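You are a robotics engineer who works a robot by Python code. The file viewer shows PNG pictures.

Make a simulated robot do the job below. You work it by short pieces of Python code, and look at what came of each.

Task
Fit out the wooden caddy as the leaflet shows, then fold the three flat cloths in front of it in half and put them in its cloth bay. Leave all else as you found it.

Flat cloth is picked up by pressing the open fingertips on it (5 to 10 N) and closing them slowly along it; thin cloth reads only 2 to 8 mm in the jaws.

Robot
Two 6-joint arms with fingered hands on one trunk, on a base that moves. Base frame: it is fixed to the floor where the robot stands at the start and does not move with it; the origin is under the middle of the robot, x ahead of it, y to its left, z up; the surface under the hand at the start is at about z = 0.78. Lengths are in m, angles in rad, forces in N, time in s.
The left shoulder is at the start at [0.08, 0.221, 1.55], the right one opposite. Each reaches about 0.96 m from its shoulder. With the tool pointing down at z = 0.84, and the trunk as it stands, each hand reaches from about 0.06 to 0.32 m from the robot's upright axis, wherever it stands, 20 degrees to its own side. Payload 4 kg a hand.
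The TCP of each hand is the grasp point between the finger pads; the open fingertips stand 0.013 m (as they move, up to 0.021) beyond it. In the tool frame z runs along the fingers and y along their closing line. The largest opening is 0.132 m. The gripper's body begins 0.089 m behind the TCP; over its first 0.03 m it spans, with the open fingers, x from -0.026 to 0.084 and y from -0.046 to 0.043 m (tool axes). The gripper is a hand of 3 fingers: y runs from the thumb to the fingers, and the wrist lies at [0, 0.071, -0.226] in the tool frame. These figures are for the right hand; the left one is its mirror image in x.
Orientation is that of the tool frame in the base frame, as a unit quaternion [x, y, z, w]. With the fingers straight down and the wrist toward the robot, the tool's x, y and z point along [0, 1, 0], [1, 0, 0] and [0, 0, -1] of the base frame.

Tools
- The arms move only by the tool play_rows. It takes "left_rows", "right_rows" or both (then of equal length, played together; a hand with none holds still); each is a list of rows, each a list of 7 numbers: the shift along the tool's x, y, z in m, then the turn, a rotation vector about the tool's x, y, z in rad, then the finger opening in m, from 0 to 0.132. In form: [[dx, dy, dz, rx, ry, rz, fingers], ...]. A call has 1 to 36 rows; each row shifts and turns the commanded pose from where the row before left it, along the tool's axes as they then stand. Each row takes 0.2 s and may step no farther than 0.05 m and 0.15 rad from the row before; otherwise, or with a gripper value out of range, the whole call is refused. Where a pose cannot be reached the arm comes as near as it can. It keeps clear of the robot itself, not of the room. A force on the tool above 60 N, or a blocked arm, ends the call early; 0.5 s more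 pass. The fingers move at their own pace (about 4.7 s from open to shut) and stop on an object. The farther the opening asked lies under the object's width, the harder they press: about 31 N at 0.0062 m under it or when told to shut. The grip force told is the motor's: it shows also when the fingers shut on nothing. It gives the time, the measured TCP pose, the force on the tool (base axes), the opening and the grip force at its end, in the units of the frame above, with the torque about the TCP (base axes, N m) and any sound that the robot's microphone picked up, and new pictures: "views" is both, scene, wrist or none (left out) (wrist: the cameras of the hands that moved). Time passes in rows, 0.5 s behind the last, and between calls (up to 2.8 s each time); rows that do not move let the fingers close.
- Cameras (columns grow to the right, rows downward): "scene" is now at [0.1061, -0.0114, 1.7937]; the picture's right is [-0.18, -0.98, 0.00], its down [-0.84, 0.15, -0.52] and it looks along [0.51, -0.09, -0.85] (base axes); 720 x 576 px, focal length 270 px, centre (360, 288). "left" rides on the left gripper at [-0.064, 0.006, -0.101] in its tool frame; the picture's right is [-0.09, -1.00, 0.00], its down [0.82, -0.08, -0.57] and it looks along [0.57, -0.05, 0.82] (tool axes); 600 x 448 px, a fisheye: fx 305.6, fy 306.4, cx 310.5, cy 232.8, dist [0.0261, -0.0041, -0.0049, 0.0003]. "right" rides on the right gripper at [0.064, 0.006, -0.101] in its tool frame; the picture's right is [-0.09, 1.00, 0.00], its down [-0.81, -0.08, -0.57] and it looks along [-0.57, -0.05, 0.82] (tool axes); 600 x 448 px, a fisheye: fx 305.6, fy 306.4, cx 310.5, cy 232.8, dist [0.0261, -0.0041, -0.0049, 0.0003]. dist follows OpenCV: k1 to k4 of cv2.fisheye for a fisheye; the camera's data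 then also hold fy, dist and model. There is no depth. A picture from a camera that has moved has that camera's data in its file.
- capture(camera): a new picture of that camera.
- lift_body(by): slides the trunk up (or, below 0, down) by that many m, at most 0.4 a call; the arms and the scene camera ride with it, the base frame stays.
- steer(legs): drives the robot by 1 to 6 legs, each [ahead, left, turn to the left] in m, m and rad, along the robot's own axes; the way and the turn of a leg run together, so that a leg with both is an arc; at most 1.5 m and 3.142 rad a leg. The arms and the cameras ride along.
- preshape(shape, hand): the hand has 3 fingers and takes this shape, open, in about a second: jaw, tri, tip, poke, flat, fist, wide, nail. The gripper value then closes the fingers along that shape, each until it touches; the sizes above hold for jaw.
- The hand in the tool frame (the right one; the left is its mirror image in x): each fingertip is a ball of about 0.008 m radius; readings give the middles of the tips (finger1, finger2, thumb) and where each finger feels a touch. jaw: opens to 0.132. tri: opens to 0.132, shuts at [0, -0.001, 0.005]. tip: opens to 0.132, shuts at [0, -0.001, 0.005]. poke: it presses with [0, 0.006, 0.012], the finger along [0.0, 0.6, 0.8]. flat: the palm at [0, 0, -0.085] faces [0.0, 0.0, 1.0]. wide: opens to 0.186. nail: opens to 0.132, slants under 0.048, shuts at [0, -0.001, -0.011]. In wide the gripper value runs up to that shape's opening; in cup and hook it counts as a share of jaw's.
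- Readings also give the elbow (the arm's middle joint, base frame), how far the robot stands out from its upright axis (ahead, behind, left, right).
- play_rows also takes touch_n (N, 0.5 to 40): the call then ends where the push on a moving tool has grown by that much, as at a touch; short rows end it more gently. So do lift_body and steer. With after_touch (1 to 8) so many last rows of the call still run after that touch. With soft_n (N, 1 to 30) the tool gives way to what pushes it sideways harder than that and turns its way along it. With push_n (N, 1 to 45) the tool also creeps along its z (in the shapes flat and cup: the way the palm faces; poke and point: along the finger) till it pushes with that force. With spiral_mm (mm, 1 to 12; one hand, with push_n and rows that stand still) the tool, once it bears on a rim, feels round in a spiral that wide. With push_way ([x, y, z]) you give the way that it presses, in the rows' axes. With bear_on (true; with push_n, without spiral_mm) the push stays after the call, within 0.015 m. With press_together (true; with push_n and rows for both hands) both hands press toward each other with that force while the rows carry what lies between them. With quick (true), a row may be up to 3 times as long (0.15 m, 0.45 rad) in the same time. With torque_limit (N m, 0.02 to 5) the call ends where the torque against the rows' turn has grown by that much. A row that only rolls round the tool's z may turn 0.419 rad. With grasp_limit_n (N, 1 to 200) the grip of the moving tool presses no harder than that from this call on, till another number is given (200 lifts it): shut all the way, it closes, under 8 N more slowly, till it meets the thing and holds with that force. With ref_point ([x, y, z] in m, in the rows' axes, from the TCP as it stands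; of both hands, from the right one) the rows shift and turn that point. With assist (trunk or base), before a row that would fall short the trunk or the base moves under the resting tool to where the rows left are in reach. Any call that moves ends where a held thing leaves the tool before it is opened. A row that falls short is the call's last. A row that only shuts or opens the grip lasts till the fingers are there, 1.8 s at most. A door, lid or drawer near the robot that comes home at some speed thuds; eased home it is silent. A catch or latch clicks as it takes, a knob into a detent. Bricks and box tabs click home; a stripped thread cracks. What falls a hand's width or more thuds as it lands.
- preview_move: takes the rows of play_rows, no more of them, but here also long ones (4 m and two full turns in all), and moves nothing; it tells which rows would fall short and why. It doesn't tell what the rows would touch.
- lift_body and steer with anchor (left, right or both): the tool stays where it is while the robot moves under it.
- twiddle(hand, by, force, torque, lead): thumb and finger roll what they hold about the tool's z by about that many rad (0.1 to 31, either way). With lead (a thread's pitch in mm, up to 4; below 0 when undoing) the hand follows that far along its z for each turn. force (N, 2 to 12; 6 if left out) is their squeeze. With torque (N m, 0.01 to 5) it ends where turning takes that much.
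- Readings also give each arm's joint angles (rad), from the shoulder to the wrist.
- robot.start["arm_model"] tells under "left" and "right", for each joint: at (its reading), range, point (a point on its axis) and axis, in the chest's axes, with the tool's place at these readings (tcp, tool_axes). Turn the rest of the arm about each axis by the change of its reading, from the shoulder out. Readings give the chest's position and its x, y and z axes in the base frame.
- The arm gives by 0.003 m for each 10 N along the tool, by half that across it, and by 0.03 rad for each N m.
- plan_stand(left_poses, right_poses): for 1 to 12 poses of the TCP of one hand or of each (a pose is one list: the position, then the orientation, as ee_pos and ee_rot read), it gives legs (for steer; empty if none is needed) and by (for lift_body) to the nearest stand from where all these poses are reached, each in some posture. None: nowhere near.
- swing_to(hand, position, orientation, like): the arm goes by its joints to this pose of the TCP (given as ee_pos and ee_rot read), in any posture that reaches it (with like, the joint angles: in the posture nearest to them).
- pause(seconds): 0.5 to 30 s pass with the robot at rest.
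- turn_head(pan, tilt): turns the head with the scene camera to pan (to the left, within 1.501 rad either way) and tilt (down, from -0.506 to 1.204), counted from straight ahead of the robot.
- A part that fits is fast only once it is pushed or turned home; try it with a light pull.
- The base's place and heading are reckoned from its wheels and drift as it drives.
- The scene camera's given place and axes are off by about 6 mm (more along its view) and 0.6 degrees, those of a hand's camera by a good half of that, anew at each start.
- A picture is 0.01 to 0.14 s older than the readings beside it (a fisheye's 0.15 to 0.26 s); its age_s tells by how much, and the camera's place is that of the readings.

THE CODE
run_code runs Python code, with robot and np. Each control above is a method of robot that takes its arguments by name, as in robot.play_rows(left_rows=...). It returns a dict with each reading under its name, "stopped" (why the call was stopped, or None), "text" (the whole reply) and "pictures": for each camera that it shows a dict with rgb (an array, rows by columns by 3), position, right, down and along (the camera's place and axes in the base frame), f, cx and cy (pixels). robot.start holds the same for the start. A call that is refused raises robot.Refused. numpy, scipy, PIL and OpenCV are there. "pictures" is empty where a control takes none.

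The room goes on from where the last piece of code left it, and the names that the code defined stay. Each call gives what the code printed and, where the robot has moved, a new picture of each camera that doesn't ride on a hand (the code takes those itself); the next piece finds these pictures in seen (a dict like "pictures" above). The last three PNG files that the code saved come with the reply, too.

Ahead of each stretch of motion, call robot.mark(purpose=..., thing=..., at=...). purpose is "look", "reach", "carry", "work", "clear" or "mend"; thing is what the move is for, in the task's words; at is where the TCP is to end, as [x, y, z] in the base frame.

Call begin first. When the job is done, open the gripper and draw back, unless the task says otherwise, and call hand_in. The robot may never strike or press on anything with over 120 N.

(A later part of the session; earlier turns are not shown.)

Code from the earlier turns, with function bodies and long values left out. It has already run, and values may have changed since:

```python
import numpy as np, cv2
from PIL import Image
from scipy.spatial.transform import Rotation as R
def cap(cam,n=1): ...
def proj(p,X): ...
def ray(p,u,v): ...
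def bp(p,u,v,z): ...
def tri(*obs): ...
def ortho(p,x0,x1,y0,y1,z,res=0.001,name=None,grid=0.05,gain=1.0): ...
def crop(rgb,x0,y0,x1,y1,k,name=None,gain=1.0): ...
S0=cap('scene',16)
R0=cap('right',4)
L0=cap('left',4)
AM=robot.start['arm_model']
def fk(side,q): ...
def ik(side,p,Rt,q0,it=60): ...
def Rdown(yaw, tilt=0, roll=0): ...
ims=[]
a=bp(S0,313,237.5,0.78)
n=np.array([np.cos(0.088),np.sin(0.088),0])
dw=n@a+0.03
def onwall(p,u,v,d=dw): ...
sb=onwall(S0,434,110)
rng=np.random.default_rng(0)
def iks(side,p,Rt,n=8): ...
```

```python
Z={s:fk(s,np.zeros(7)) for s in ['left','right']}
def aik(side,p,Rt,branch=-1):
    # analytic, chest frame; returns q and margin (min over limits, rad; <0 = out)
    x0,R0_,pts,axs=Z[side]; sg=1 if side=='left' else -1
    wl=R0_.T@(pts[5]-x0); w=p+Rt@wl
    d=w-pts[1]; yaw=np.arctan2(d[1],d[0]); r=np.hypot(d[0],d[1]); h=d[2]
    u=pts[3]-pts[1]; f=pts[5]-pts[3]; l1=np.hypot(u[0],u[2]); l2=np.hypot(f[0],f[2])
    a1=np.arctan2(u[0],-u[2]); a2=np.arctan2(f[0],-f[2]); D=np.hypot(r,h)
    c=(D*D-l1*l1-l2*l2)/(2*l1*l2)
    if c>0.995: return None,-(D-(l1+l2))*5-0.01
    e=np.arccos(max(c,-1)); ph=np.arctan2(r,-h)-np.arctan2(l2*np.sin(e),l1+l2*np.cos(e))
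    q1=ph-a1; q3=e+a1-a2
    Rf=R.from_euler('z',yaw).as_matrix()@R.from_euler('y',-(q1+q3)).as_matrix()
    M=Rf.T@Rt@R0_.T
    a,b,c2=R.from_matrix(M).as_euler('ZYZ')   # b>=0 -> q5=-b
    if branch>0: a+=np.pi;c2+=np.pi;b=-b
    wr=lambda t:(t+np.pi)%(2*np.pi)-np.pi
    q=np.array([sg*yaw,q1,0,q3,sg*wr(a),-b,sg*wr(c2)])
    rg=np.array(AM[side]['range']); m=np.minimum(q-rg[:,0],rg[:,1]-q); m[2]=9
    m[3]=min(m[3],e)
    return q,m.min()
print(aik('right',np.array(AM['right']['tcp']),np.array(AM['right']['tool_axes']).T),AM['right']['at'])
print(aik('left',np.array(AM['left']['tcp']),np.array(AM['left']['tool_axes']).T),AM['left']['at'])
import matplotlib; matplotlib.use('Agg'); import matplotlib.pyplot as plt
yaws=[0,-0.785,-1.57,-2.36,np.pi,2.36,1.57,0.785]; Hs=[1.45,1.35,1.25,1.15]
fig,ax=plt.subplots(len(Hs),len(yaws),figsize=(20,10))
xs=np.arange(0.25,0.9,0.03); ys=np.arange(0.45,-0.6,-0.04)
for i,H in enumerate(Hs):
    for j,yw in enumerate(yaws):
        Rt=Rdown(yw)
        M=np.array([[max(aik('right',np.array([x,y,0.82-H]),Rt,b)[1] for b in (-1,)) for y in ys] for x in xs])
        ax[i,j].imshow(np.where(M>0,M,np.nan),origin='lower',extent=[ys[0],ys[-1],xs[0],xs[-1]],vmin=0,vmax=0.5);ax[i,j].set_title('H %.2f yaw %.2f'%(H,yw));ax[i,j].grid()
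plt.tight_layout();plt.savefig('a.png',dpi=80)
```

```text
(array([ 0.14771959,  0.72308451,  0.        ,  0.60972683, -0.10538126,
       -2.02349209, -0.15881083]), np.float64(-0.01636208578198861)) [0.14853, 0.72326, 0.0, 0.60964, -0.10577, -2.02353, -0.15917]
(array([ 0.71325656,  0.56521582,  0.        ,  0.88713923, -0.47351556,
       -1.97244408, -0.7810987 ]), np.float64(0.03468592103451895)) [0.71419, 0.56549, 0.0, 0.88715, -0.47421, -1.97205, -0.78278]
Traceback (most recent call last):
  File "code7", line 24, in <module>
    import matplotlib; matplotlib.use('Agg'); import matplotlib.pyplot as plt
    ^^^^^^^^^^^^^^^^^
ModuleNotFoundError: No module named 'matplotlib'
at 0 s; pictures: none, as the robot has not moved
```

```python
yaws=[0,-0.785,-1.57,-2.36,np.pi,2.36,1.57,0.785]; Hs=[1.45,1.37,1.3,1.22,1.15]
xs=np.arange(0.9,0.2,-0.025); ys=np.arange(0.5,-0.6,-0.05)
rows=[]
for i,H in enumerate(Hs):
    row=[]
    for j,yw in enumerate(yaws):
        Rt=Rdown(yw)
        M=np.array([[max(aik('right',np.array([x,y,0.82-H]),Rt,b)[1] for b in (-1,)) for y in ys] for x in xs])
        im=cv2.applyColorMap(np.clip(M*500,0,255).astype(np.uint8),cv2.COLORMAP_VIRIDIS)[...,::-1].copy(); im[M<0]=255
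        im=cv2.resize(im,(len(ys)*8,len(xs)*8),interpolation=cv2.INTER_NEAREST)
        for x in [0.8,0.7,0.6,0.5,0.4,0.3]:
            r=int((0.9-x)/0.025*8+4);cv2.line(im,(0,r),(500,r),(150,150,150),1);cv2.putText(im,'%.1f'%x,(0,r),0,0.35,(255,0,0),1)
        for y in [0.4,0.2,0,-0.2,-0.4]:
            c=int((0.5-y)/0.05*8+4);cv2.line(im,(c,0),(c,500),(150,150,150) if y else (255,0,0),1)
        cv2.putText(im,'H%.2f y%.2f'%(H,yw),(30,12),0,0.45,(0,0,0),1); im[:,-2:]=0;im[-2:]=0
        row.append(im)
    rows.append(np.hstack(row))
Image.fromarray(np.vstack(rows)).save('a.png')
```

```text
at 0 s; pictures: a.png
```

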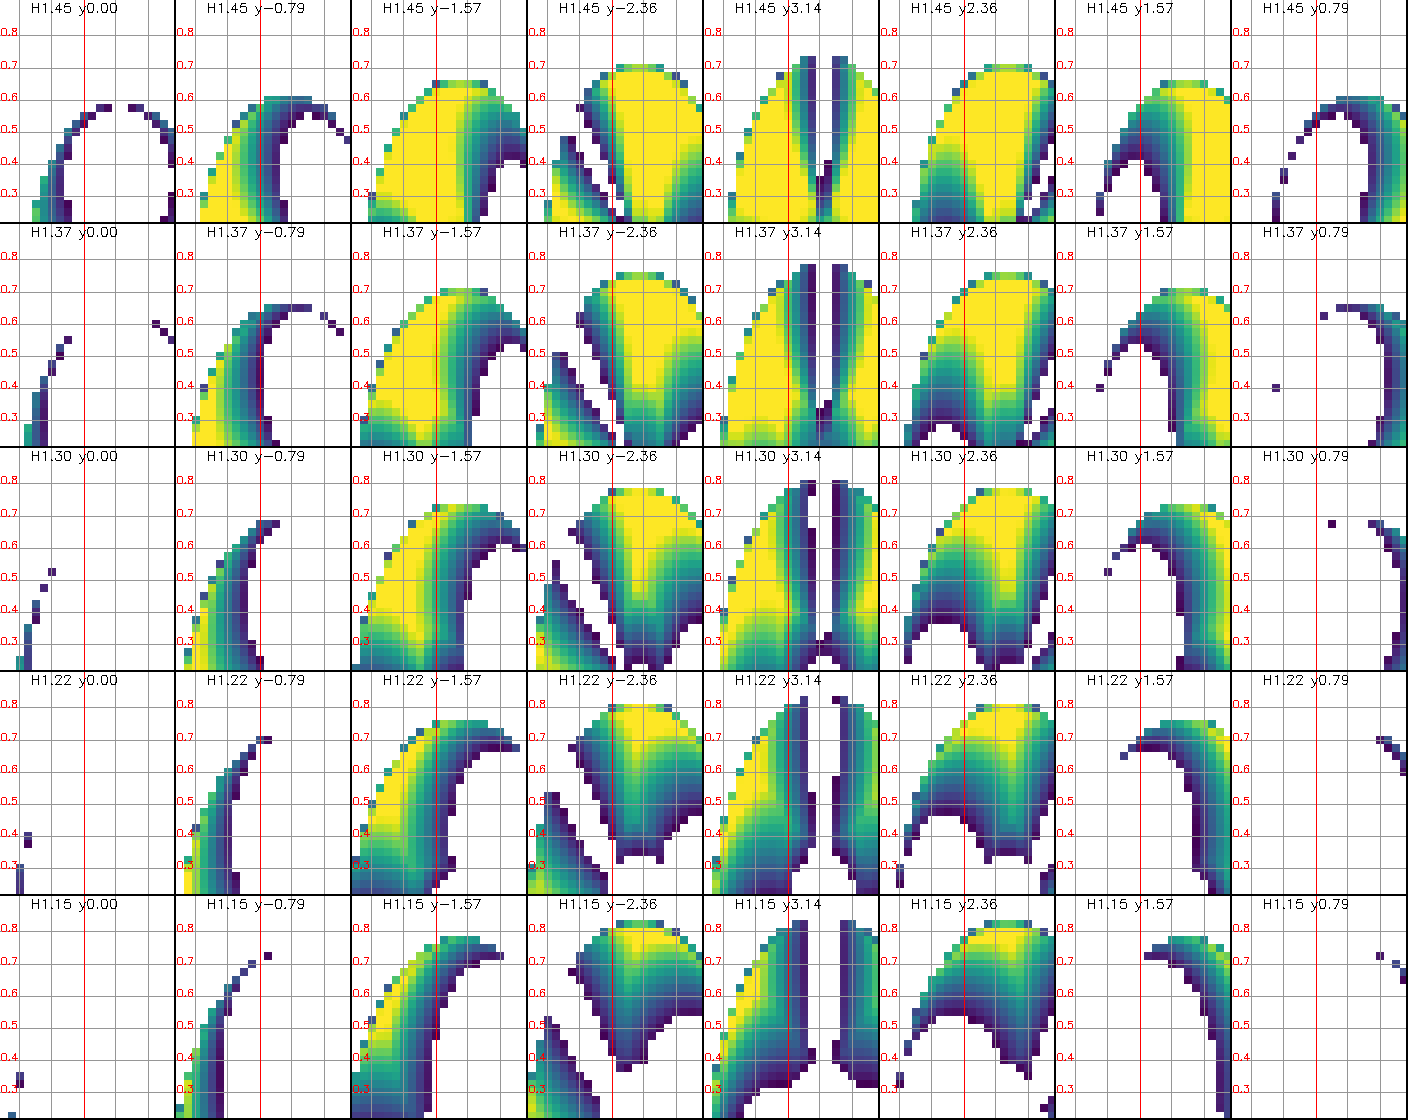

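```python
TH=0.088
RT=R.from_euler('z',TH).as_matrix()
def W(u,v,z): return RT@np.array([u,v,z])
def T(X): return RT.T@np.asarray(X,float)
st=robot.start
def show(r,keys=None):
    print('stopped:',r['stopped'],'t',r.get('clock'))
    for s in ['left','right']:
        if s+'_ee_pos' in r: print(s,'T',T(r[s+'_ee_pos']).round(4),'F',r[s+'_force'],'Tq',r.get(s+'_torque'),'w',r[s+'_grip_width'],'gf',r[s+'_grasp_force'],'q',r[s+'_joint angles'])
    print('base',r.get('robot x, y, heading'),'chest',r.get('chest position'))
    for k in r:
        if k not in robot.start and k not in('taken',): print(k,r[k])
tg=W(0.215,0.05,0)[:2]-np.array([-0.0022,0.0011]); dth=TH-0.001
c,s_=np.cos(dth/2+0.001),np.sin(dth/2+0.001)
leg=[c*tg[0]+s_*tg[1],-s_*tg[0]+c*tg[1],dth]; print(leg)
robot.mark(purpose='reach',thing='dividers (drive up to the table)',at=[0.84,-0.19,0.95])
st=robot.steer(legs=[[float(x) for x in leg]]); show(st)
S1=cap('scene',8); R1=cap('right',3)
crop(R1['rgb'],0,0,600,448,2,'a.png',gain=1.5)
crop(S1['rgb'],150,80,510,400,4,'b.png',gain=1.6)
```

```text
[np.float64(0.21477118931338177), np.float64(0.058105473209159125), 0.087]
stopped: None t 2.5
left T [0.663  0.6444 0.9475] F [-0.8, -1.1, 0.6] Tq [0.19, -0.16, -0.02] w 0.132 gf 0.1 q [0.714, 0.569, 0.0, 0.881, -0.475, -1.97, -0.782]
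right T [ 0.8289 -0.2581  0.949 ] F [0.4, 0.7, 0.3] Tq [-0.12, 0.04, 0.0] w 0.132 gf 0.0 q [0.148, 0.724, 0.0, 0.607, -0.106, -2.023, -0.159]
base [0.2129, 0.0674, 0.089] chest [0.2227, 0.0703, 1.5502]
at 3 s; pictures: scene, a.png, b.png
```

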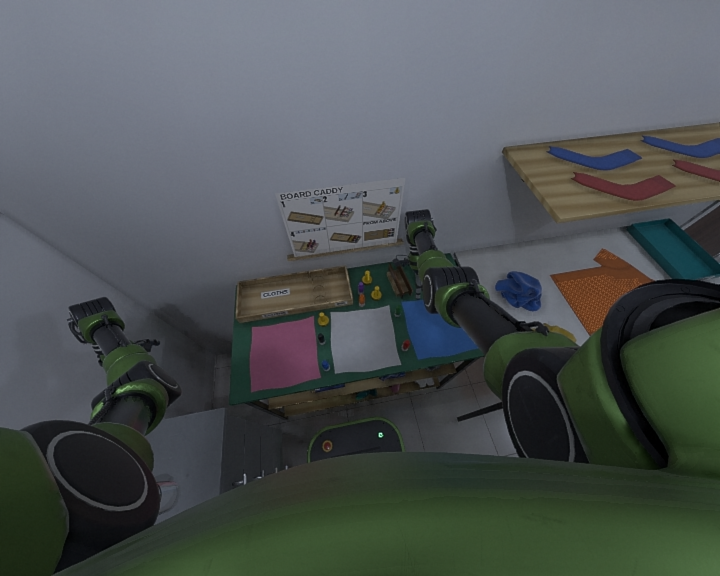

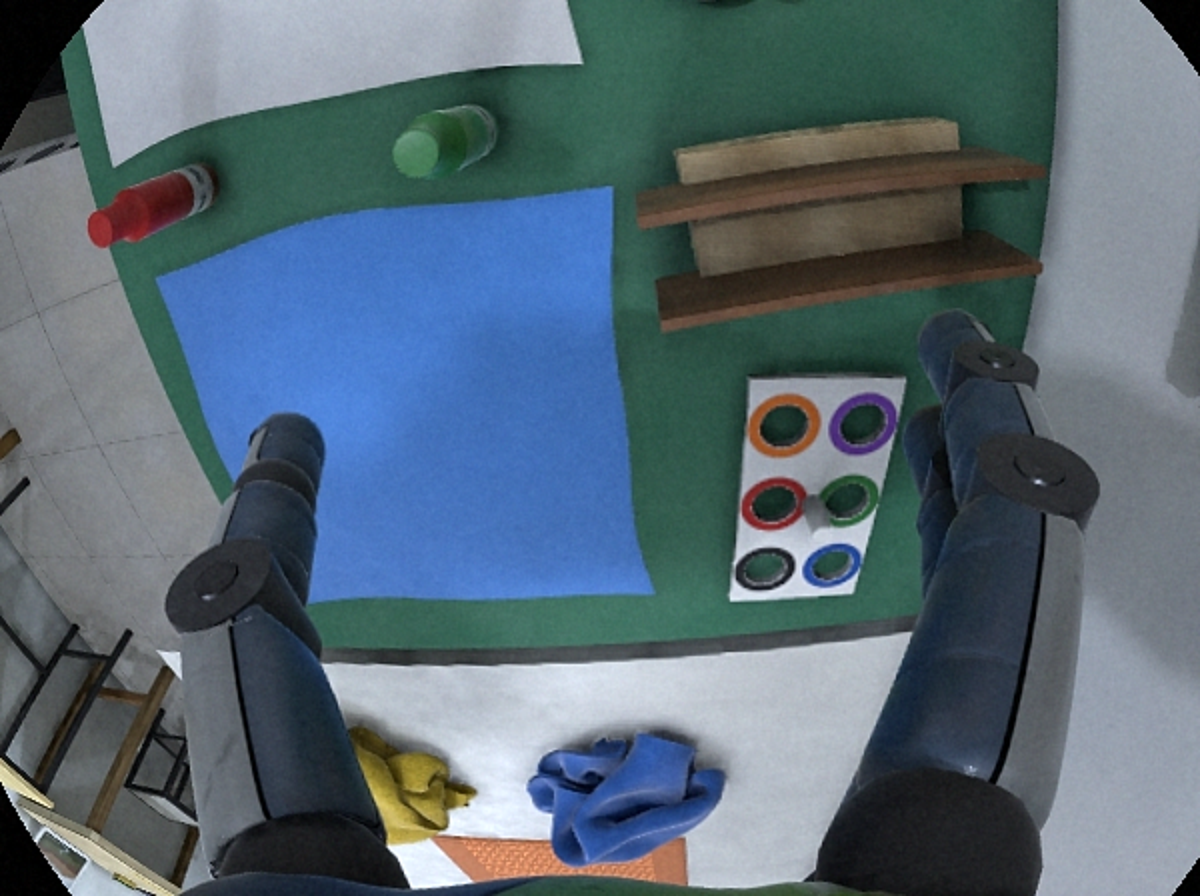

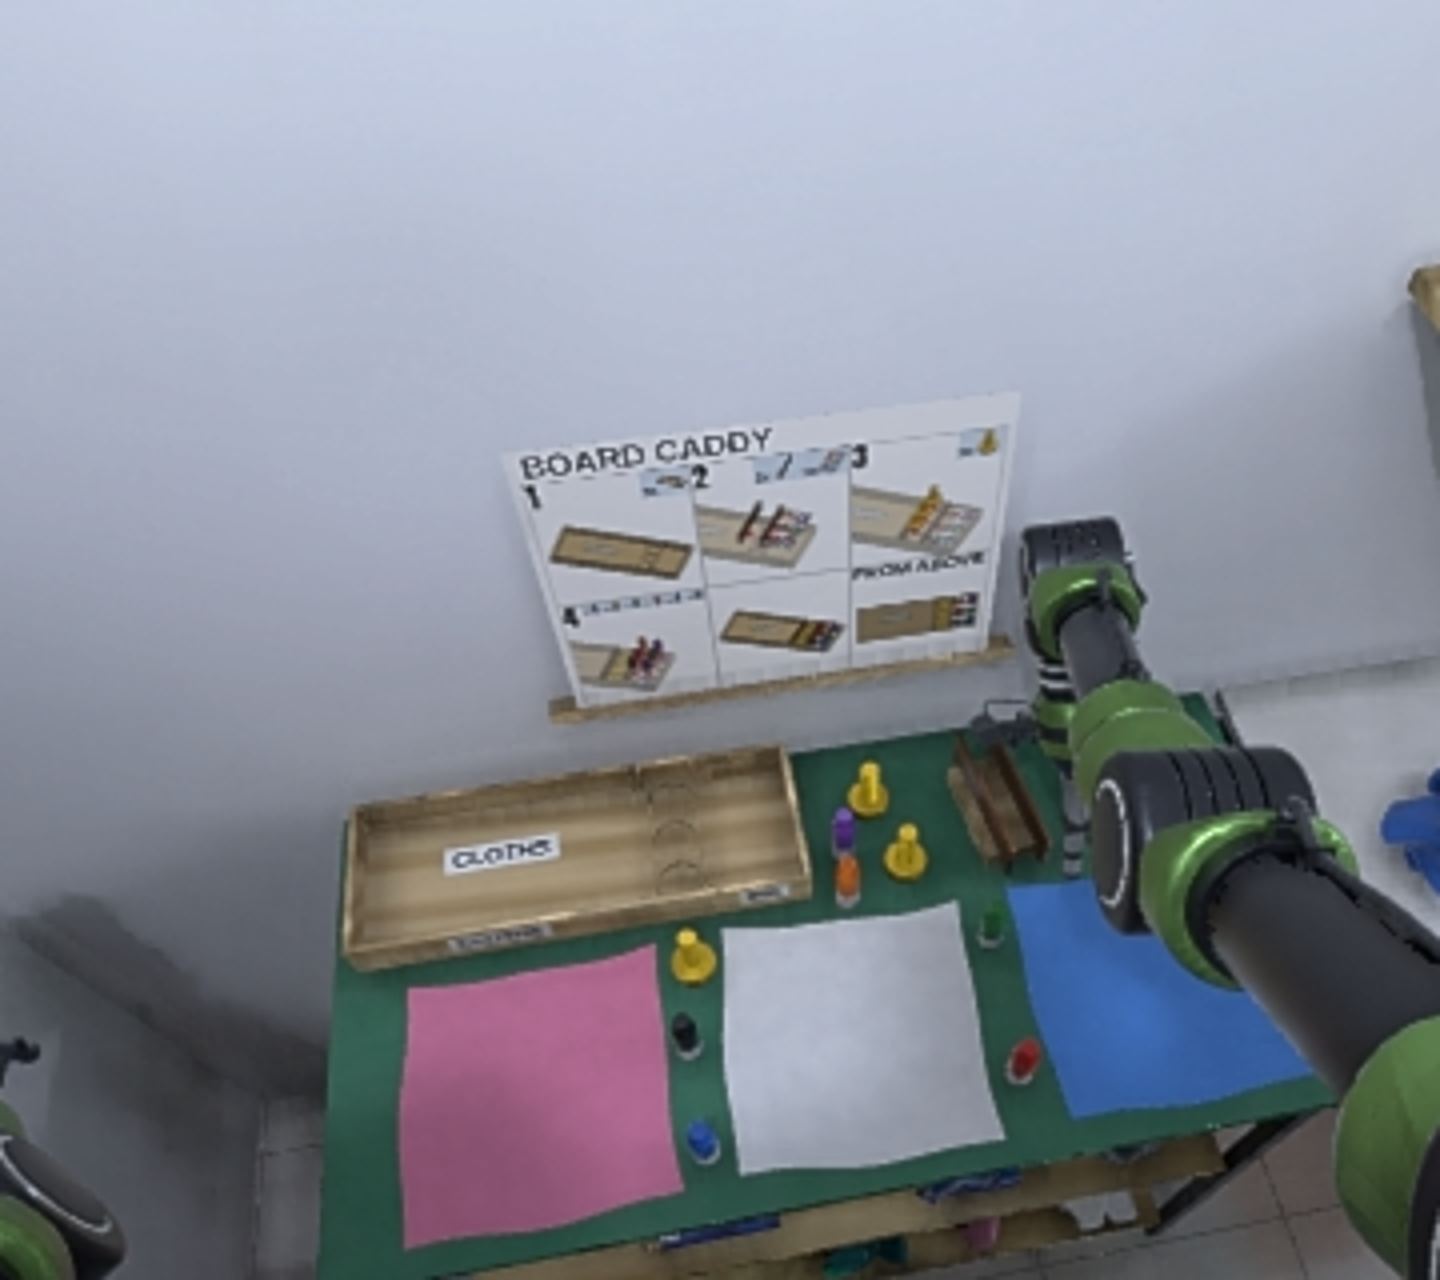

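```python
def triT(*o):
    X,res=tri(*o); return T(X).round(4),np.array(res).tolist()
def bpT(p,u,v,z): return T(bp(p,u,v,z)).round(4)
print('cloth far right corner',triT((R0,1170/2.2,445/2.2),(R1,654/2,594/2)))
print('plate FL',triT((R0,1285/2.2,173/2.2),(R1,749/2,378/2)))
print('plate FR',triT((R0,1232/2.2,452/2.2),(R1,730/2,601/2)))
print('orange',triT((R0,1305/2.2,229/2.2),(R1,785/2,426/2)))
print('red',triT((R0,1290/2.2,323/2.2),(R1,773/2,503/2)))
print('black',triT((R0,1268/2.2,407/2.2),(R1,765/2,568/2)))
def orthoT(p,u0,u1,v0,v1,z,res=0.001,name=None,grid=0.05,gain=1.5,lab=True):
    us=np.arange(u1,u0,-res); vs=np.arange(v1,v0,-res)
    V,U=np.meshgrid(vs,us); P=np.stack([U,V,np.full_like(U,z)],-1)@RT.T
    uv=proj(p,P).astype(np.float32)
    if 'dist' not in p: uv-=0.5
    im=cv2.remap(p['rgb'],uv[...,0],uv[...,1],cv2.INTER_CUBIC)
    im=np.clip(im.astype(float)*gain,0,255).astype(np.uint8)
    if grid:
        gu=np.arange(np.ceil(u0/grid)*grid,u1,grid); gv=np.arange(np.ceil(v0/grid)*grid,v1,grid)
        for x in gu:
            r=int(round((u1-x)/res)); cv2.putText(im,'%.2f'%x,(2,r+4),0,0.4,(255,255,0),1)
            for y in gv:
                c=int(round((v1-y)/res)); cv2.drawMarker(im,(c,r),(255,255,0),0,5,1)
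        for y in gv:
            c=int(round((v1-y)/res)); cv2.putText(im,'%.2f'%y,(c-17,12),0,0.4,(255,255,0),1)
    if name: Image.fromarray(im).save(name)
    return im
orthoT(R1,0.5,1.1,-0.6,-0.1,0.78,0.0006,'a.png')
orthoT(S1,0.5,1.1,-0.6,0.55,0.78,0.0008,'b.png',gain=1.7)
crop(R1['rgb'],300,40,550,320,4,'c.png',gain=1.8)
```

```text
cloth far right corner (array([ 0.8301, -0.4932,  0.7732]), [[0.0, 0.0], [-0.0, -0.0]])
plate FL (array([ 0.888 , -0.3387,  0.7742]), [[-0.0, -0.1], [0.0, 0.1]])
plate FR (array([ 0.8807, -0.5032,  0.7755]), [[-0.0, -0.0], [-0.0, 0.0]])
orange (array([ 0.908 , -0.368 ,  0.7755]), [[0.1, 0.1], [-0.0, -0.1]])
red (array([ 0.9044, -0.4209,  0.7769]), [[-0.4, -0.7], [0.3, 0.8]])
black (array([ 0.9029, -0.4749,  0.7755]), [[-0.1, -0.3], [0.1, 0.3]])
at 3 s; pictures: a.png, b.png, c.png
```

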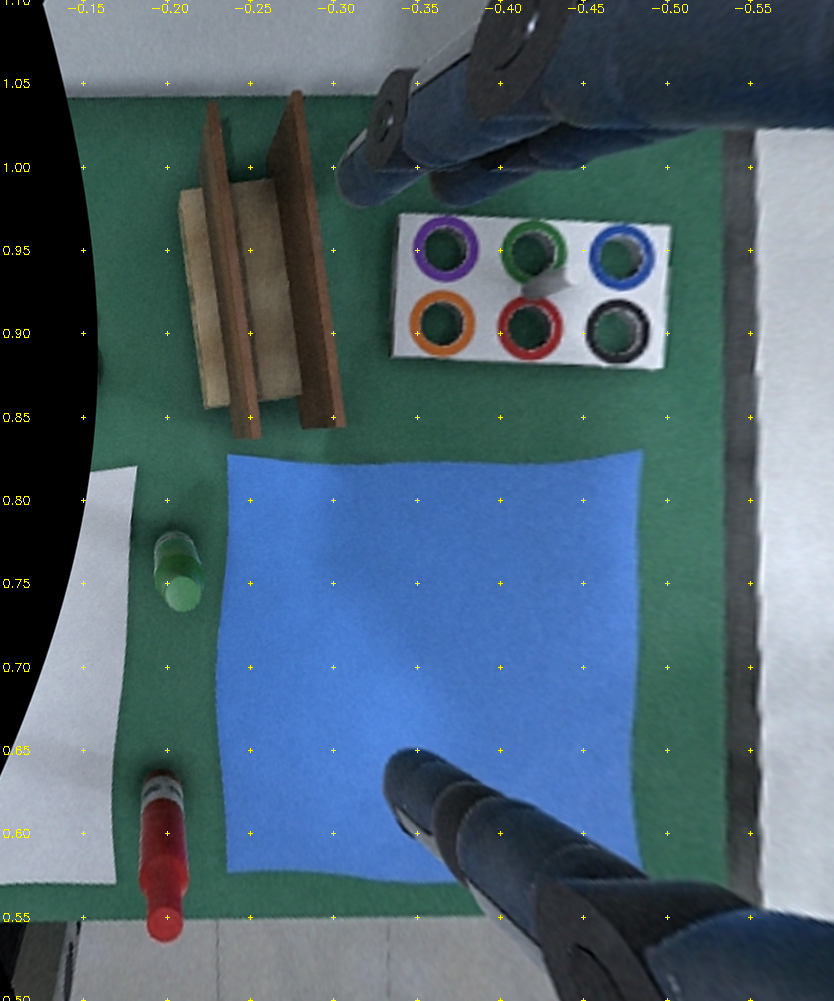

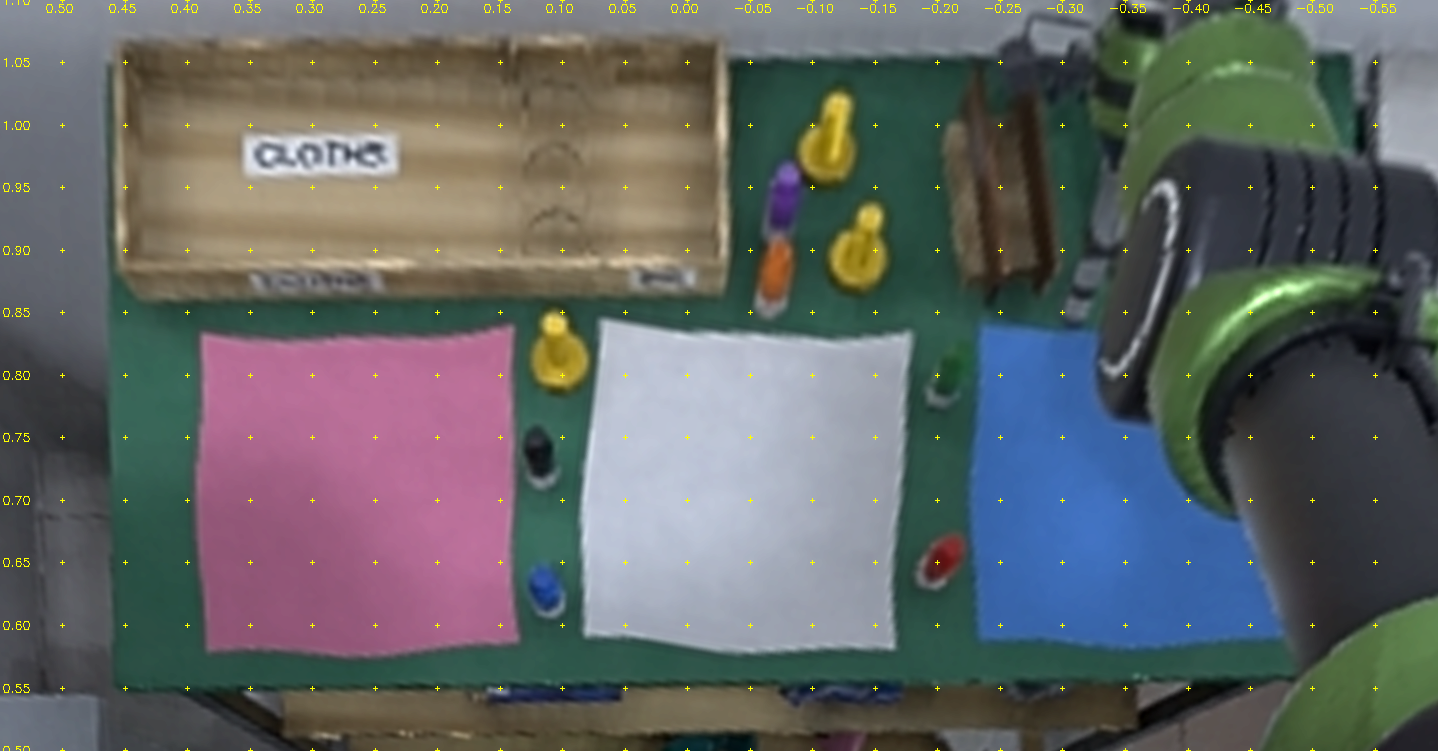

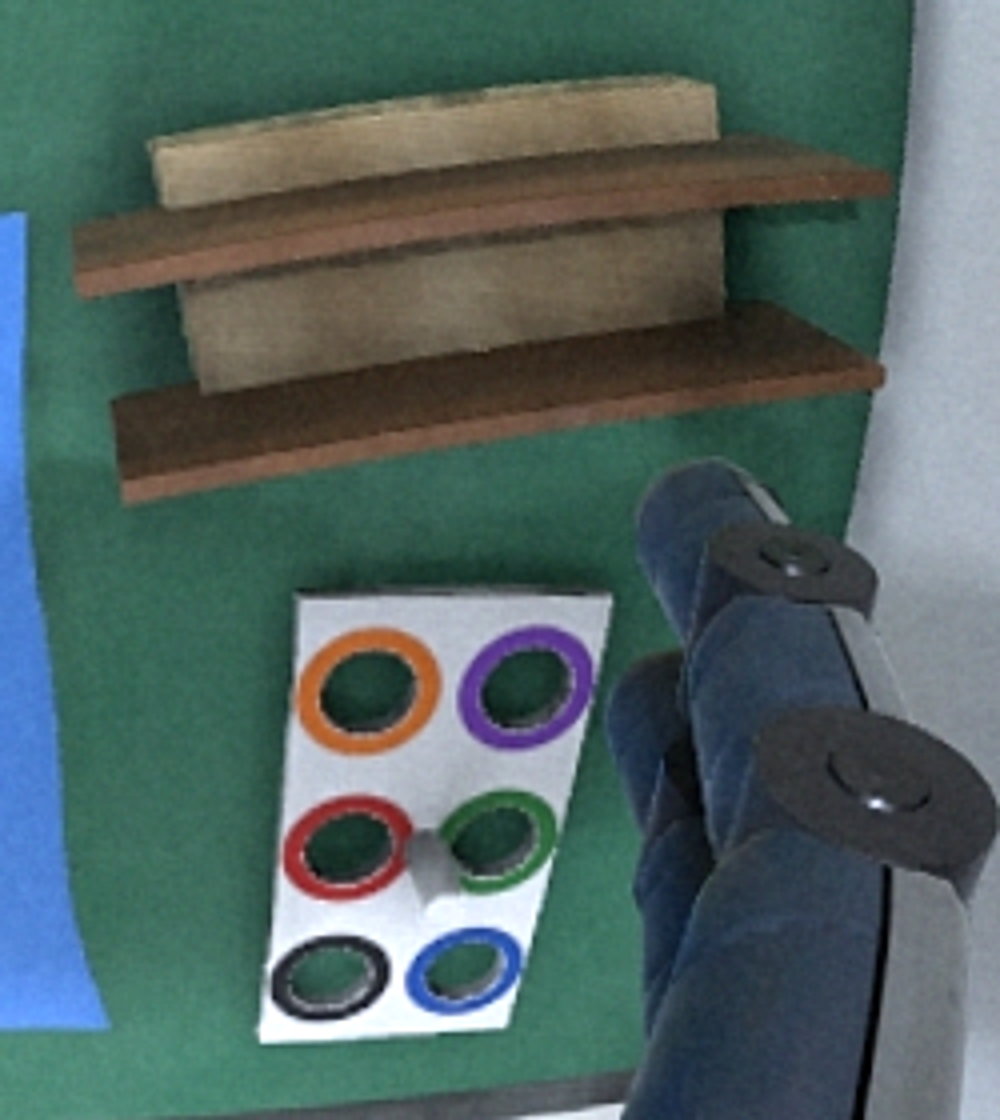

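```python
from scipy.interpolate import CubicSpline, PchipInterpolator
from scipy.spatial.transform import Slerp, RotationSpline
def RD(yaw,roll=0,tilt=0):  # table-frame yaw (deg) of tool y; roll about tool y (deg)
    return RT@Rdown(np.radians(yaw),np.radians(tilt),np.radians(roll))
def cur(side): return np.array(st[side+'_ee_pos'],float),R.from_quat(st[side+'_ee_rot']).as_matrix()
GR={'left':0.132,'right':0.132}
def dense(side,wps,start=None,rnd=0.03):
    # wps: (posW,R,grip); polyline with rounded corners; returns dense samples and cumulated cost
    p0,R0_=start if start is not None else cur(side)
    P=[p0];Q=[R0_];G=[GR[side]]
    for p,Rm,g in wps:
        P.append(np.array(p,float) if p is not None else P[-1]);Q.append(Rm if Rm is not None else Q[-1]);G.append(g if g is not None else G[-1])
    L=[0]
    for i in range(1,len(P)):
        L.append(L[-1]+max(np.linalg.norm(P[i]-P[i-1]),R.from_matrix(Q[i-1].T@Q[i]).magnitude()/3.6,1e-5))
    L=np.array(L);P=np.array(P); s=np.linspace(0,L[-1],400)
    X=np.stack([np.interp(s,L,P[:,k]) for k in range(3)],1)
    for i in range(1,len(P)-1):
        r=min(rnd,(L[i]-L[i-1])*0.5,(L[i+1]-L[i])*0.5)
        if r<=1e-4: continue
        A=np.array([np.interp(L[i]-r,L,P[:,k]) for k in range(3)]);B=np.array([np.interp(L[i]+r,L,P[:,k]) for k in range(3)])
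        m=np.abs(s-L[i])<r; t=((s[m]-L[i]+r)/(2*r))[:,None]
        X[m]=(1-t)**2*A+2*t*(1-t)*P[i]+t*t*B
    return s,X,Slerp(L,R.from_matrix(np.array(Q))),L,np.array(G)
def prof(n,ease=0.3):
    t=(np.arange(n)+0.5)/n; v=np.minimum(1,np.minimum(t,1-t)/max(ease,1e-6)+0.15); c=np.cumsum(v); return c/c[-1]
def nrows(side,wps,v,start=None,ease=0.3):
    Lt=dense(side,wps,start)[0][-1]
    for n in range(1,200):
        if np.diff(np.r_[0,prof(n,ease)]).max()*Lt<=v: return n
def mkrows(side,wps,n=None,v=0.035,start=None,ease=0.3,rnd=0.03,gstep=False):
    s,X,sl,L,G=dense(side,wps,start,rnd)
    if n is None: n=nrows(side,wps,v,start,ease)
    ss=np.clip(prof(n,ease)*L[-1],0,L[-1]); p=X[0];Rm=sl([0]).as_matrix()[0]; rows=[];poses=[]
    for t in ss:
        p2=np.array([np.interp(t,s,X[:,k]) for k in range(3)]);R2=sl([t]).as_matrix()[0]
        g=G[min(np.searchsorted(L,t-1e-9),len(G)-1)] if gstep else np.interp(t,L,G)
        rows.append([float(x) for x in np.r_[Rm.T@(p2-p),R.from_matrix(Rm.T@R2).as_rotvec(),np.clip(g,0,0.132)]]);p,Rm=p2,R2;poses.append((p,Rm))
    return rows,poses
def chk(side,poses,dz=0,chest=None):
    C=np.array(st['chest axes']).T; c=np.array(st['chest position'])+[0,0,dz]
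    if chest is not None: c=chest
    br=-1 if st[side+'_joint angles'][5]<0 else 1
    out=[aik(side,C.T@(p-c),C.T@Rm,br) for p,Rm in poses]
    return np.array([o[1] for o in out]).round(2),(out[-1][0].round(2) if out[-1][0] is not None else None)
def plan(left=None,right=None,v=0.035,n=None,**kw):
    D={k:w for k,w in (('left',left),('right',right)) if w}
    if n is None: n=max(nrows(k,w,v,None,kw.get('ease',0.3)) for k,w in D.items())
    A={};PP={}
    for k,w in D.items():
        A[k+'_rows'],PP[k]=mkrows(k,w,n,**kw); m,q=chk(k,PP[k]); print(k,'rows',n,'min margin',m.min(),'at',m.argmin(),'end',m[-1],q)
    return A,PP
def play(A,quiet=False,**kw):
    global st
    n=len(next(iter(A.values())))
    r=robot.play_rows(**A,**kw); st=r
    for k in A: GR[k[:-5]]=A[k][-1][6]
    if not quiet: show(r)
    return r
A,PP=plan(right=[(W(0.88,-0.10,1.10),RD(-90,85),0.132)],left=[(W(0.74,0.34,1.02),RD(90,-40),0.132)])
print(chk('right',PP['right']),chk('left',PP['left']))
for dz in (-0.1,-0.22,-0.3): print(chk('right',PP['right'][-1:],dz),chk('left',PP['left'][-1:],dz))
print(robot.preview_move(**A)['text'])
```

```text
left rows 21 min margin -0.23 at 8 end 0.5 [ 0.44 -0.15  0.    1.89  0.92 -1.5   0.91]
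right rows 21 min margin -0.07 at 3 end 0.97 [-0.   -0.07  0.    1.59  1.53 -0.7   0.06]
(array([-0.01, -0.03, -0.06, -0.07, -0.07, -0.06, -0.03,  0.02,  0.09,
        0.17,  0.26,  0.36,  0.48,  0.6 ,  0.74,  0.89,  0.94,  0.95,
        0.96,  0.96,  0.97]), array([-0.  , -0.07,  0.  ,  1.59,  1.53, -0.7 ,  0.06])) (array([ 0.03,  0.  , -0.03, -0.08, -0.12, -0.17, -0.2 , -0.22, -0.23,
       -0.22, -0.19, -0.15, -0.09, -0.02,  0.07,  0.17,  0.26,  0.35,
        0.42,  0.47,  0.5 ]), array([ 0.44, -0.15,  0.  ,  1.89,  0.92, -1.5 ,  0.91]))
(array([0.68]), array([ 0.  , -0.07,  0.  ,  1.89,  1.2 , -0.76,  0.49])) (array([0.32]), array([ 0.44, -0.1 ,  0.  ,  2.13,  0.93, -1.68,  1.15]))
(array([0.42]), array([ 0.  ,  0.03,  0.  ,  2.15,  0.92, -0.94,  0.91])) (array([0.1]), array([ 0.44,  0.09,  0.  ,  2.34,  1.  , -1.91,  1.47]))
(array([0.3]), array([ 0.  ,  0.16,  0.  ,  2.26,  0.81, -1.1 ,  1.13])) (array([-0.03]), array([ 0.44,  0.29,  0.  ,  2.41,  1.1 , -2.04,  1.73]))
left hand would fall short: row 3, 4, 5, 6, 7, 8, 9, 10, 11, 12, 13, 14, 15, 16, 17, 18, 19, 20, 21 (row 3: joint 5 at its end (1 is at the shoulder); short by 0.01 m and 0.052 rad; another posture of the arm reaches the last pose; with assist the robot looks for a place from which the rows are in reach)
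right hand would fall short: row 2, 3, 4, 5, 6, 7, 8, 9, 10 (row 2: joint 5 at its end (1 is at the shoulder); short by 0.004 m and 0.035 rad; another posture of the arm reaches the last pose; with assist the robot looks for a place from which the rows are in reach)
left fingertips at the last pose, as now bent (base frame): [[0.711, 0.477, 1.026], [0.693, 0.476, 1.011], [0.714, 0.328, 1.019]]
right fingertips at the last pose, as now bent (base frame): [[0.895, -0.097, 1.114], [0.893, -0.097, 1.09], [0.879, 0.051, 1.102]]
at 3 s; pictures: scene
```

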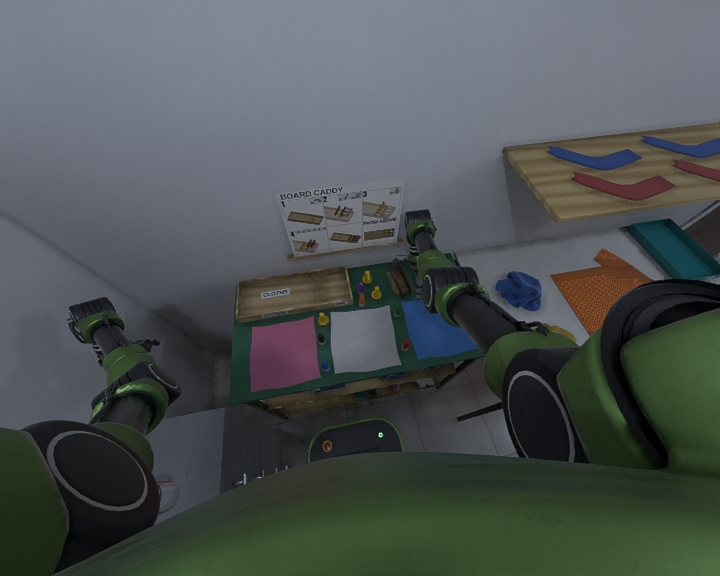

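```python
def toq(side,p,Rm,dz=0):
    C=np.array(st['chest axes']).T; c=np.array(st['chest position'])+[0,0,dz]
    return aik(side,C.T@(p-c),C.T@Rm,-1 if st[side+'_joint angles'][5]<0 else 1)[0]
def jposes(side,p,Rm,n,ease=0.3):
    C=np.array(st['chest axes']).T; c=np.array(st['chest position'])
    p0,R0_=cur(side); q0=toq(side,p0,R0_); q1=toq(side,p,Rm)
    f=lambda q:(c+C@fk(side,q)[0],C@fk(side,q)[1])
    e0=p0-f(q0)[0]; e1=p-f(q1)[0]; out=[]
    r0=R.from_matrix(R0_@f(q0)[1].T).as_rotvec(); r1=R.from_matrix(Rm@f(q1)[1].T).as_rotvec()
    for t in prof(n,ease):
        x,M=f(q0+(q1-q0)*t); out.append((x+e0*(1-t)+e1*t,R.from_rotvec(r0*(1-t)+r1*t).as_matrix()@M))
    return out
def p2rows(side,poses,g):
    p,Rm=cur(side);rows=[]; gs=np.broadcast_to(g,(len(poses),))
    for (p2,R2),gg in zip(poses,gs):
        rows.append([float(x) for x in np.r_[Rm.T@(p2-p),R.from_matrix(Rm.T@R2).as_rotvec(),gg]]);p,Rm=p2,R2
    return rows
PR=jposes('right',W(0.88,-0.10,1.10),RD(-90,85),21); PL=jposes('left',W(0.78,0.33,1.01),RD(95,-42),21)
for k,P_ in (('right',PR),('left',PL)):
    print(np.array([T(p) for p,_ in P_[::2]]).round(3)); rr=np.array(p2rows(k,P_,0.132)); print(np.linalg.norm(rr[:,:3],axis=1).max(),np.linalg.norm(rr[:,3:6],axis=1).max())
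    for dz in (-0.22,-0.3): print(chk(k,P_[-1:],dz))
A={'right_rows':p2rows('right',PR,0.132),'left_rows':p2rows('left',PL,0.132)}
print(robot.preview_move(**A)['text'])
```

```text
[[ 0.832 -0.252  0.945]
 [ 0.845 -0.229  0.932]
 [ 0.866 -0.189  0.919]
 [ 0.889 -0.144  0.918]
 [ 0.908 -0.106  0.934]
 [ 0.918 -0.08   0.963]
 [ 0.921 -0.068  0.999]
 [ 0.914 -0.069  1.037]
 [ 0.9   -0.081  1.071]
 [ 0.887 -0.093  1.091]
 [ 0.88  -0.1    1.1  ]]
0.02689224490823373 0.1308142341926419
(array([0.42]), array([ 0.  ,  0.03,  0.  ,  2.15,  0.92, -0.94,  0.91]))
(array([0.3]), array([ 0.  ,  0.16,  0.  ,  2.26,  0.81, -1.1 ,  1.13]))
[[0.668 0.642 0.945]
 [0.687 0.63  0.936]
 [0.717 0.607 0.926]
 [0.75  0.575 0.922]
 [0.775 0.54  0.926]
 [0.792 0.502 0.935]
 [0.8   0.461 0.95 ]
 [0.799 0.418 0.967]
 [0.793 0.375 0.987]
 [0.785 0.345 1.002]
 [0.78  0.33  1.01 ]]
0.024941836986996806 0.13106571156747177
(array([0.26]), array([ 0.35,  0.1 ,  0.  ,  2.27,  0.87, -1.74,  1.48]))
(array([0.1]), array([ 0.35,  0.28,  0.  ,  2.35,  0.93, -1.9 ,  1.69]))
every row is in reach
left fingertips at the last pose, as now bent (base frame): [[0.745, 0.471, 1.016], [0.727, 0.468, 1.0], [0.761, 0.322, 1.009]]
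right fingertips at the last pose, as now bent (base frame): [[0.895, -0.097, 1.114], [0.893, -0.097, 1.09], [0.88, 0.051, 1.102]]
at 3 s; pictures: scene
```

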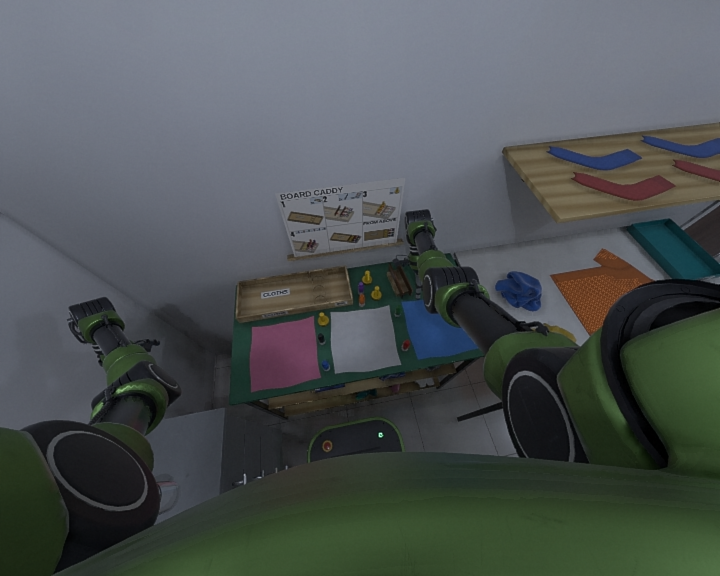

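```python
def handpts(side,g=0.132):
    sx=1 if side=='right' else -1; h=g/2+0.018
    return np.array([[0.02,h,0.013],[-0.02,h,0.013],[0.008,-h,0.013],[-0.008,-h,0.013],[0.09*sx,0.025,-0.09],[0.09*sx,-0.02,-0.09],[0.09*sx,0,-0.13],[-0.028*sx,0.046,-0.089],[-0.028*sx,-0.046,-0.089],[0.05,0.12,-0.226],[-0.05,0.12,-0.226]])
def clear(side,poses,g=0.132):
    Q=np.array([(p+handpts(side,g)@Rm.T)@RT for p,Rm in poses]); return 'zmin %.3f umax %.3f'%(Q[...,2].min(),Q[...,0].max())
ts=prof(21)
PR2=[(p+np.array([-0.015,0,0.045])*np.sin(np.pi*t),M) for (p,M),t in zip(PR,ts)]
PL2=[(p+np.array([0,0,0.035])*np.sin(np.pi*t),M) for (p,M),t in zip(PL,ts)]
print(clear('right',PR2),clear('left',PL2),chk('right',PR2)[0],chk('left',PL2)[0])
A={'right_rows':p2rows('right',PR2,0.132),'left_rows':p2rows('left',PL2,0.132)}
t=robot.preview_move(**A)['text'];print(t)
if t.startswith('every'):
    robot.mark(purpose='look',thing='leaflet',at=W(0.88,-0.10,1.10).tolist())
    play(A)
    R2=cap('right',6);L2=cap('left',4)
    crop(R2['rgb'],0,0,600,448,2.5,'a.png',gain=1.3); crop(L2['rgb'],0,0,600,448,2,'b.png',gain=1.3)
```

```text
zmin 0.903 umax 0.969 zmin 0.903 umax 0.858 [0.01 0.02 0.04 0.07 0.11 0.17 0.24 0.32 0.4  0.49 0.58 0.68 0.78 0.88
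 0.97 1.04 1.02 1.   0.99 0.98 0.97] [0.05 0.06 0.07 0.08 0.1  0.12 0.15 0.18 0.21 0.25 0.29 0.34 0.39 0.44
 0.49 0.55 0.6  0.63 0.66 0.68 0.7 ]
every row is in reach
left fingertips at the last pose, as now bent (base frame): [[0.745, 0.471, 1.016], [0.727, 0.468, 1.0], [0.761, 0.322, 1.009]]
right fingertips at the last pose, as now bent (base frame): [[0.894, -0.097, 1.114], [0.892, -0.097, 1.09], [0.879, 0.051, 1.102]]
stopped: None t 8.1
left T [0.7774 0.3285 1.0119] F [-0.7, 0.6, -3.3] Tq [-0.04, -0.44, -0.12] w 0.132 gf 0.0 q [0.347, -0.113, 0.0, 1.815, 0.894, -1.319, 0.963]
right T [ 0.8763 -0.1014  1.1024] F [-0.8, 0.0, 2.8] Tq [-0.14, 0.29, -0.04] w 0.132 gf 0.1 q [0.005, -0.08, 0.0, 1.613, 1.513, -0.705, 0.075]
base [0.2128, 0.0673, 0.089] chest [0.2183, 0.0684, 1.5503]
left joints allow a turn about the tool's z of [4.363, -1.396]
right joints allow a turn about the tool's z of [1.047, -4.538]
at 8 s; pictures: scene, a.png, b.png
```

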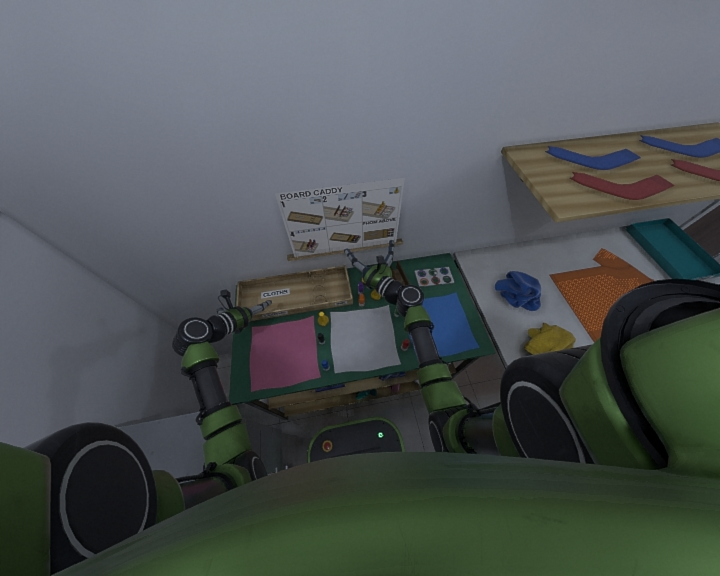

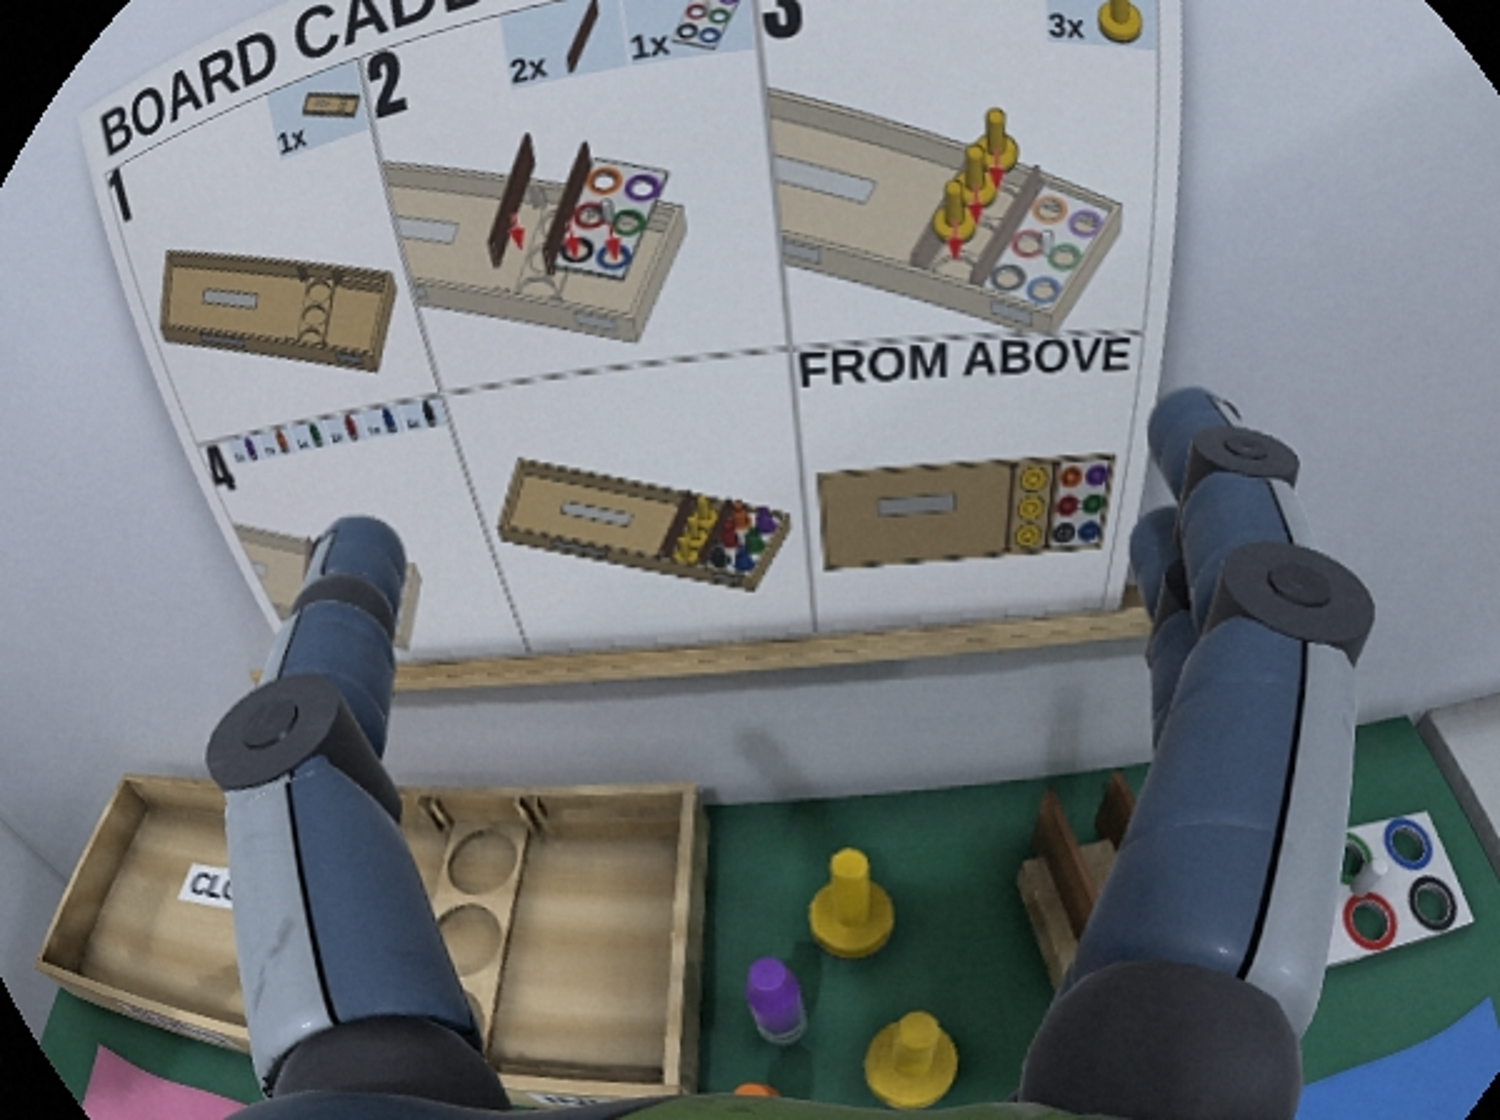

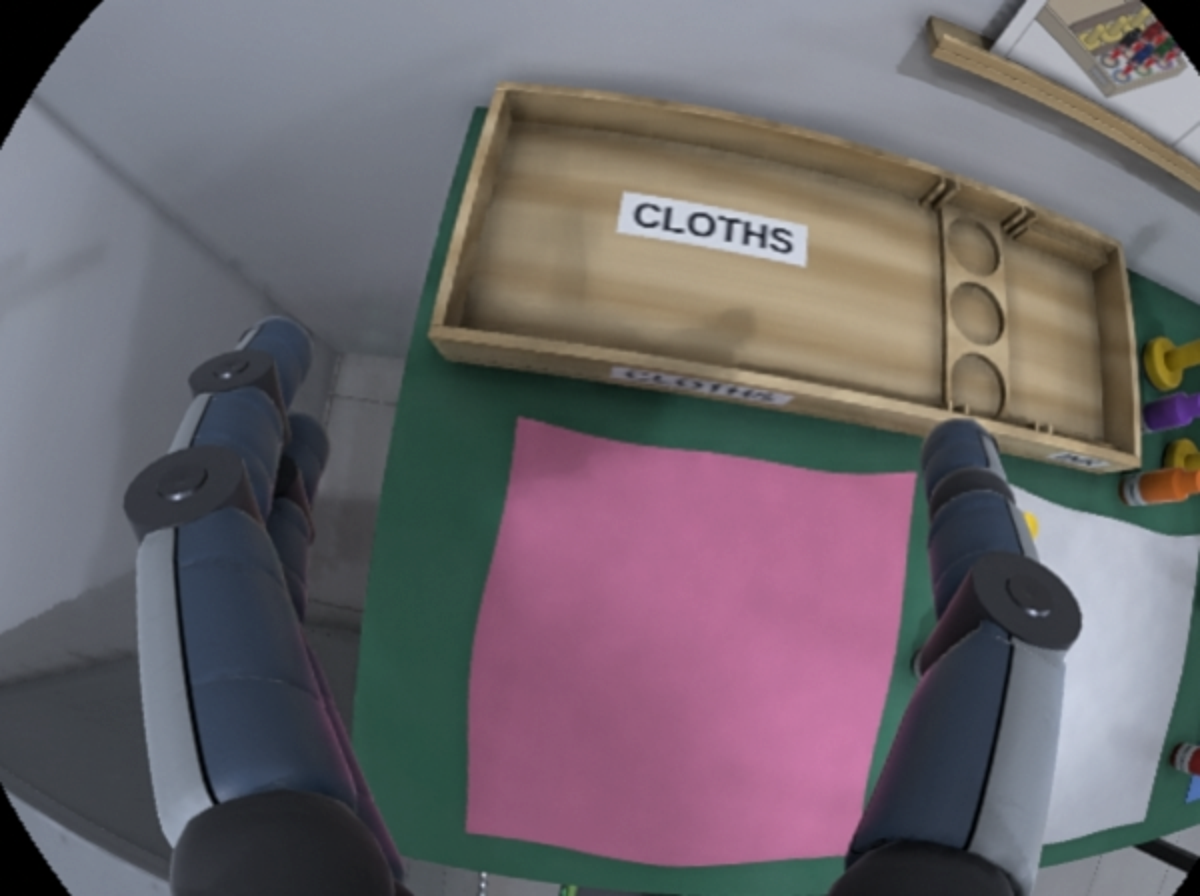

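```python
R2=cap('right',12);L2=cap('left',12);S2=cap('scene',8)
def rect(p,cen,size,fov,name=None,gain=1.3,up=(0,0,1)):
    # virtual pinhole toward world point cen
    a=np.array(cen)-np.array(p['position']);a/=np.linalg.norm(a);r=np.cross(a,up);r/=np.linalg.norm(r);d=np.cross(a,r)
    w,h=size;f=w/2/np.tan(np.radians(fov)/2)
    x,y=np.meshgrid((np.arange(w)-w/2)/f,(np.arange(h)-h/2)/f)
    P=np.array(p['position'])+a+x[...,None]*r+y[...,None]*d
    uv=proj(p,P).astype(np.float32)
    if 'dist' not in p: uv-=0.5
    im=np.clip(cv2.remap(p['rgb'],uv[...,0],uv[...,1],cv2.INTER_CUBIC)*float(gain),0,255).astype(np.uint8)
    if name: Image.fromarray(im).save(name)
    return dict(rgb=im,position=p['position'],right=r,down=d,along=a,f=f,cx=w/2,cy=h/2)
crop(R2['rgb'],50,0,300,200,6,'a.png',gain=1.4)
crop(R2['rgb'],150,295,400,448,6,'b.png',gain=1.6)
crop(L2['rgb'],430,70,600,260,7,'c.png',gain=1.6)
```

```text
at 8 s; pictures: a.png, b.png, c.png
```

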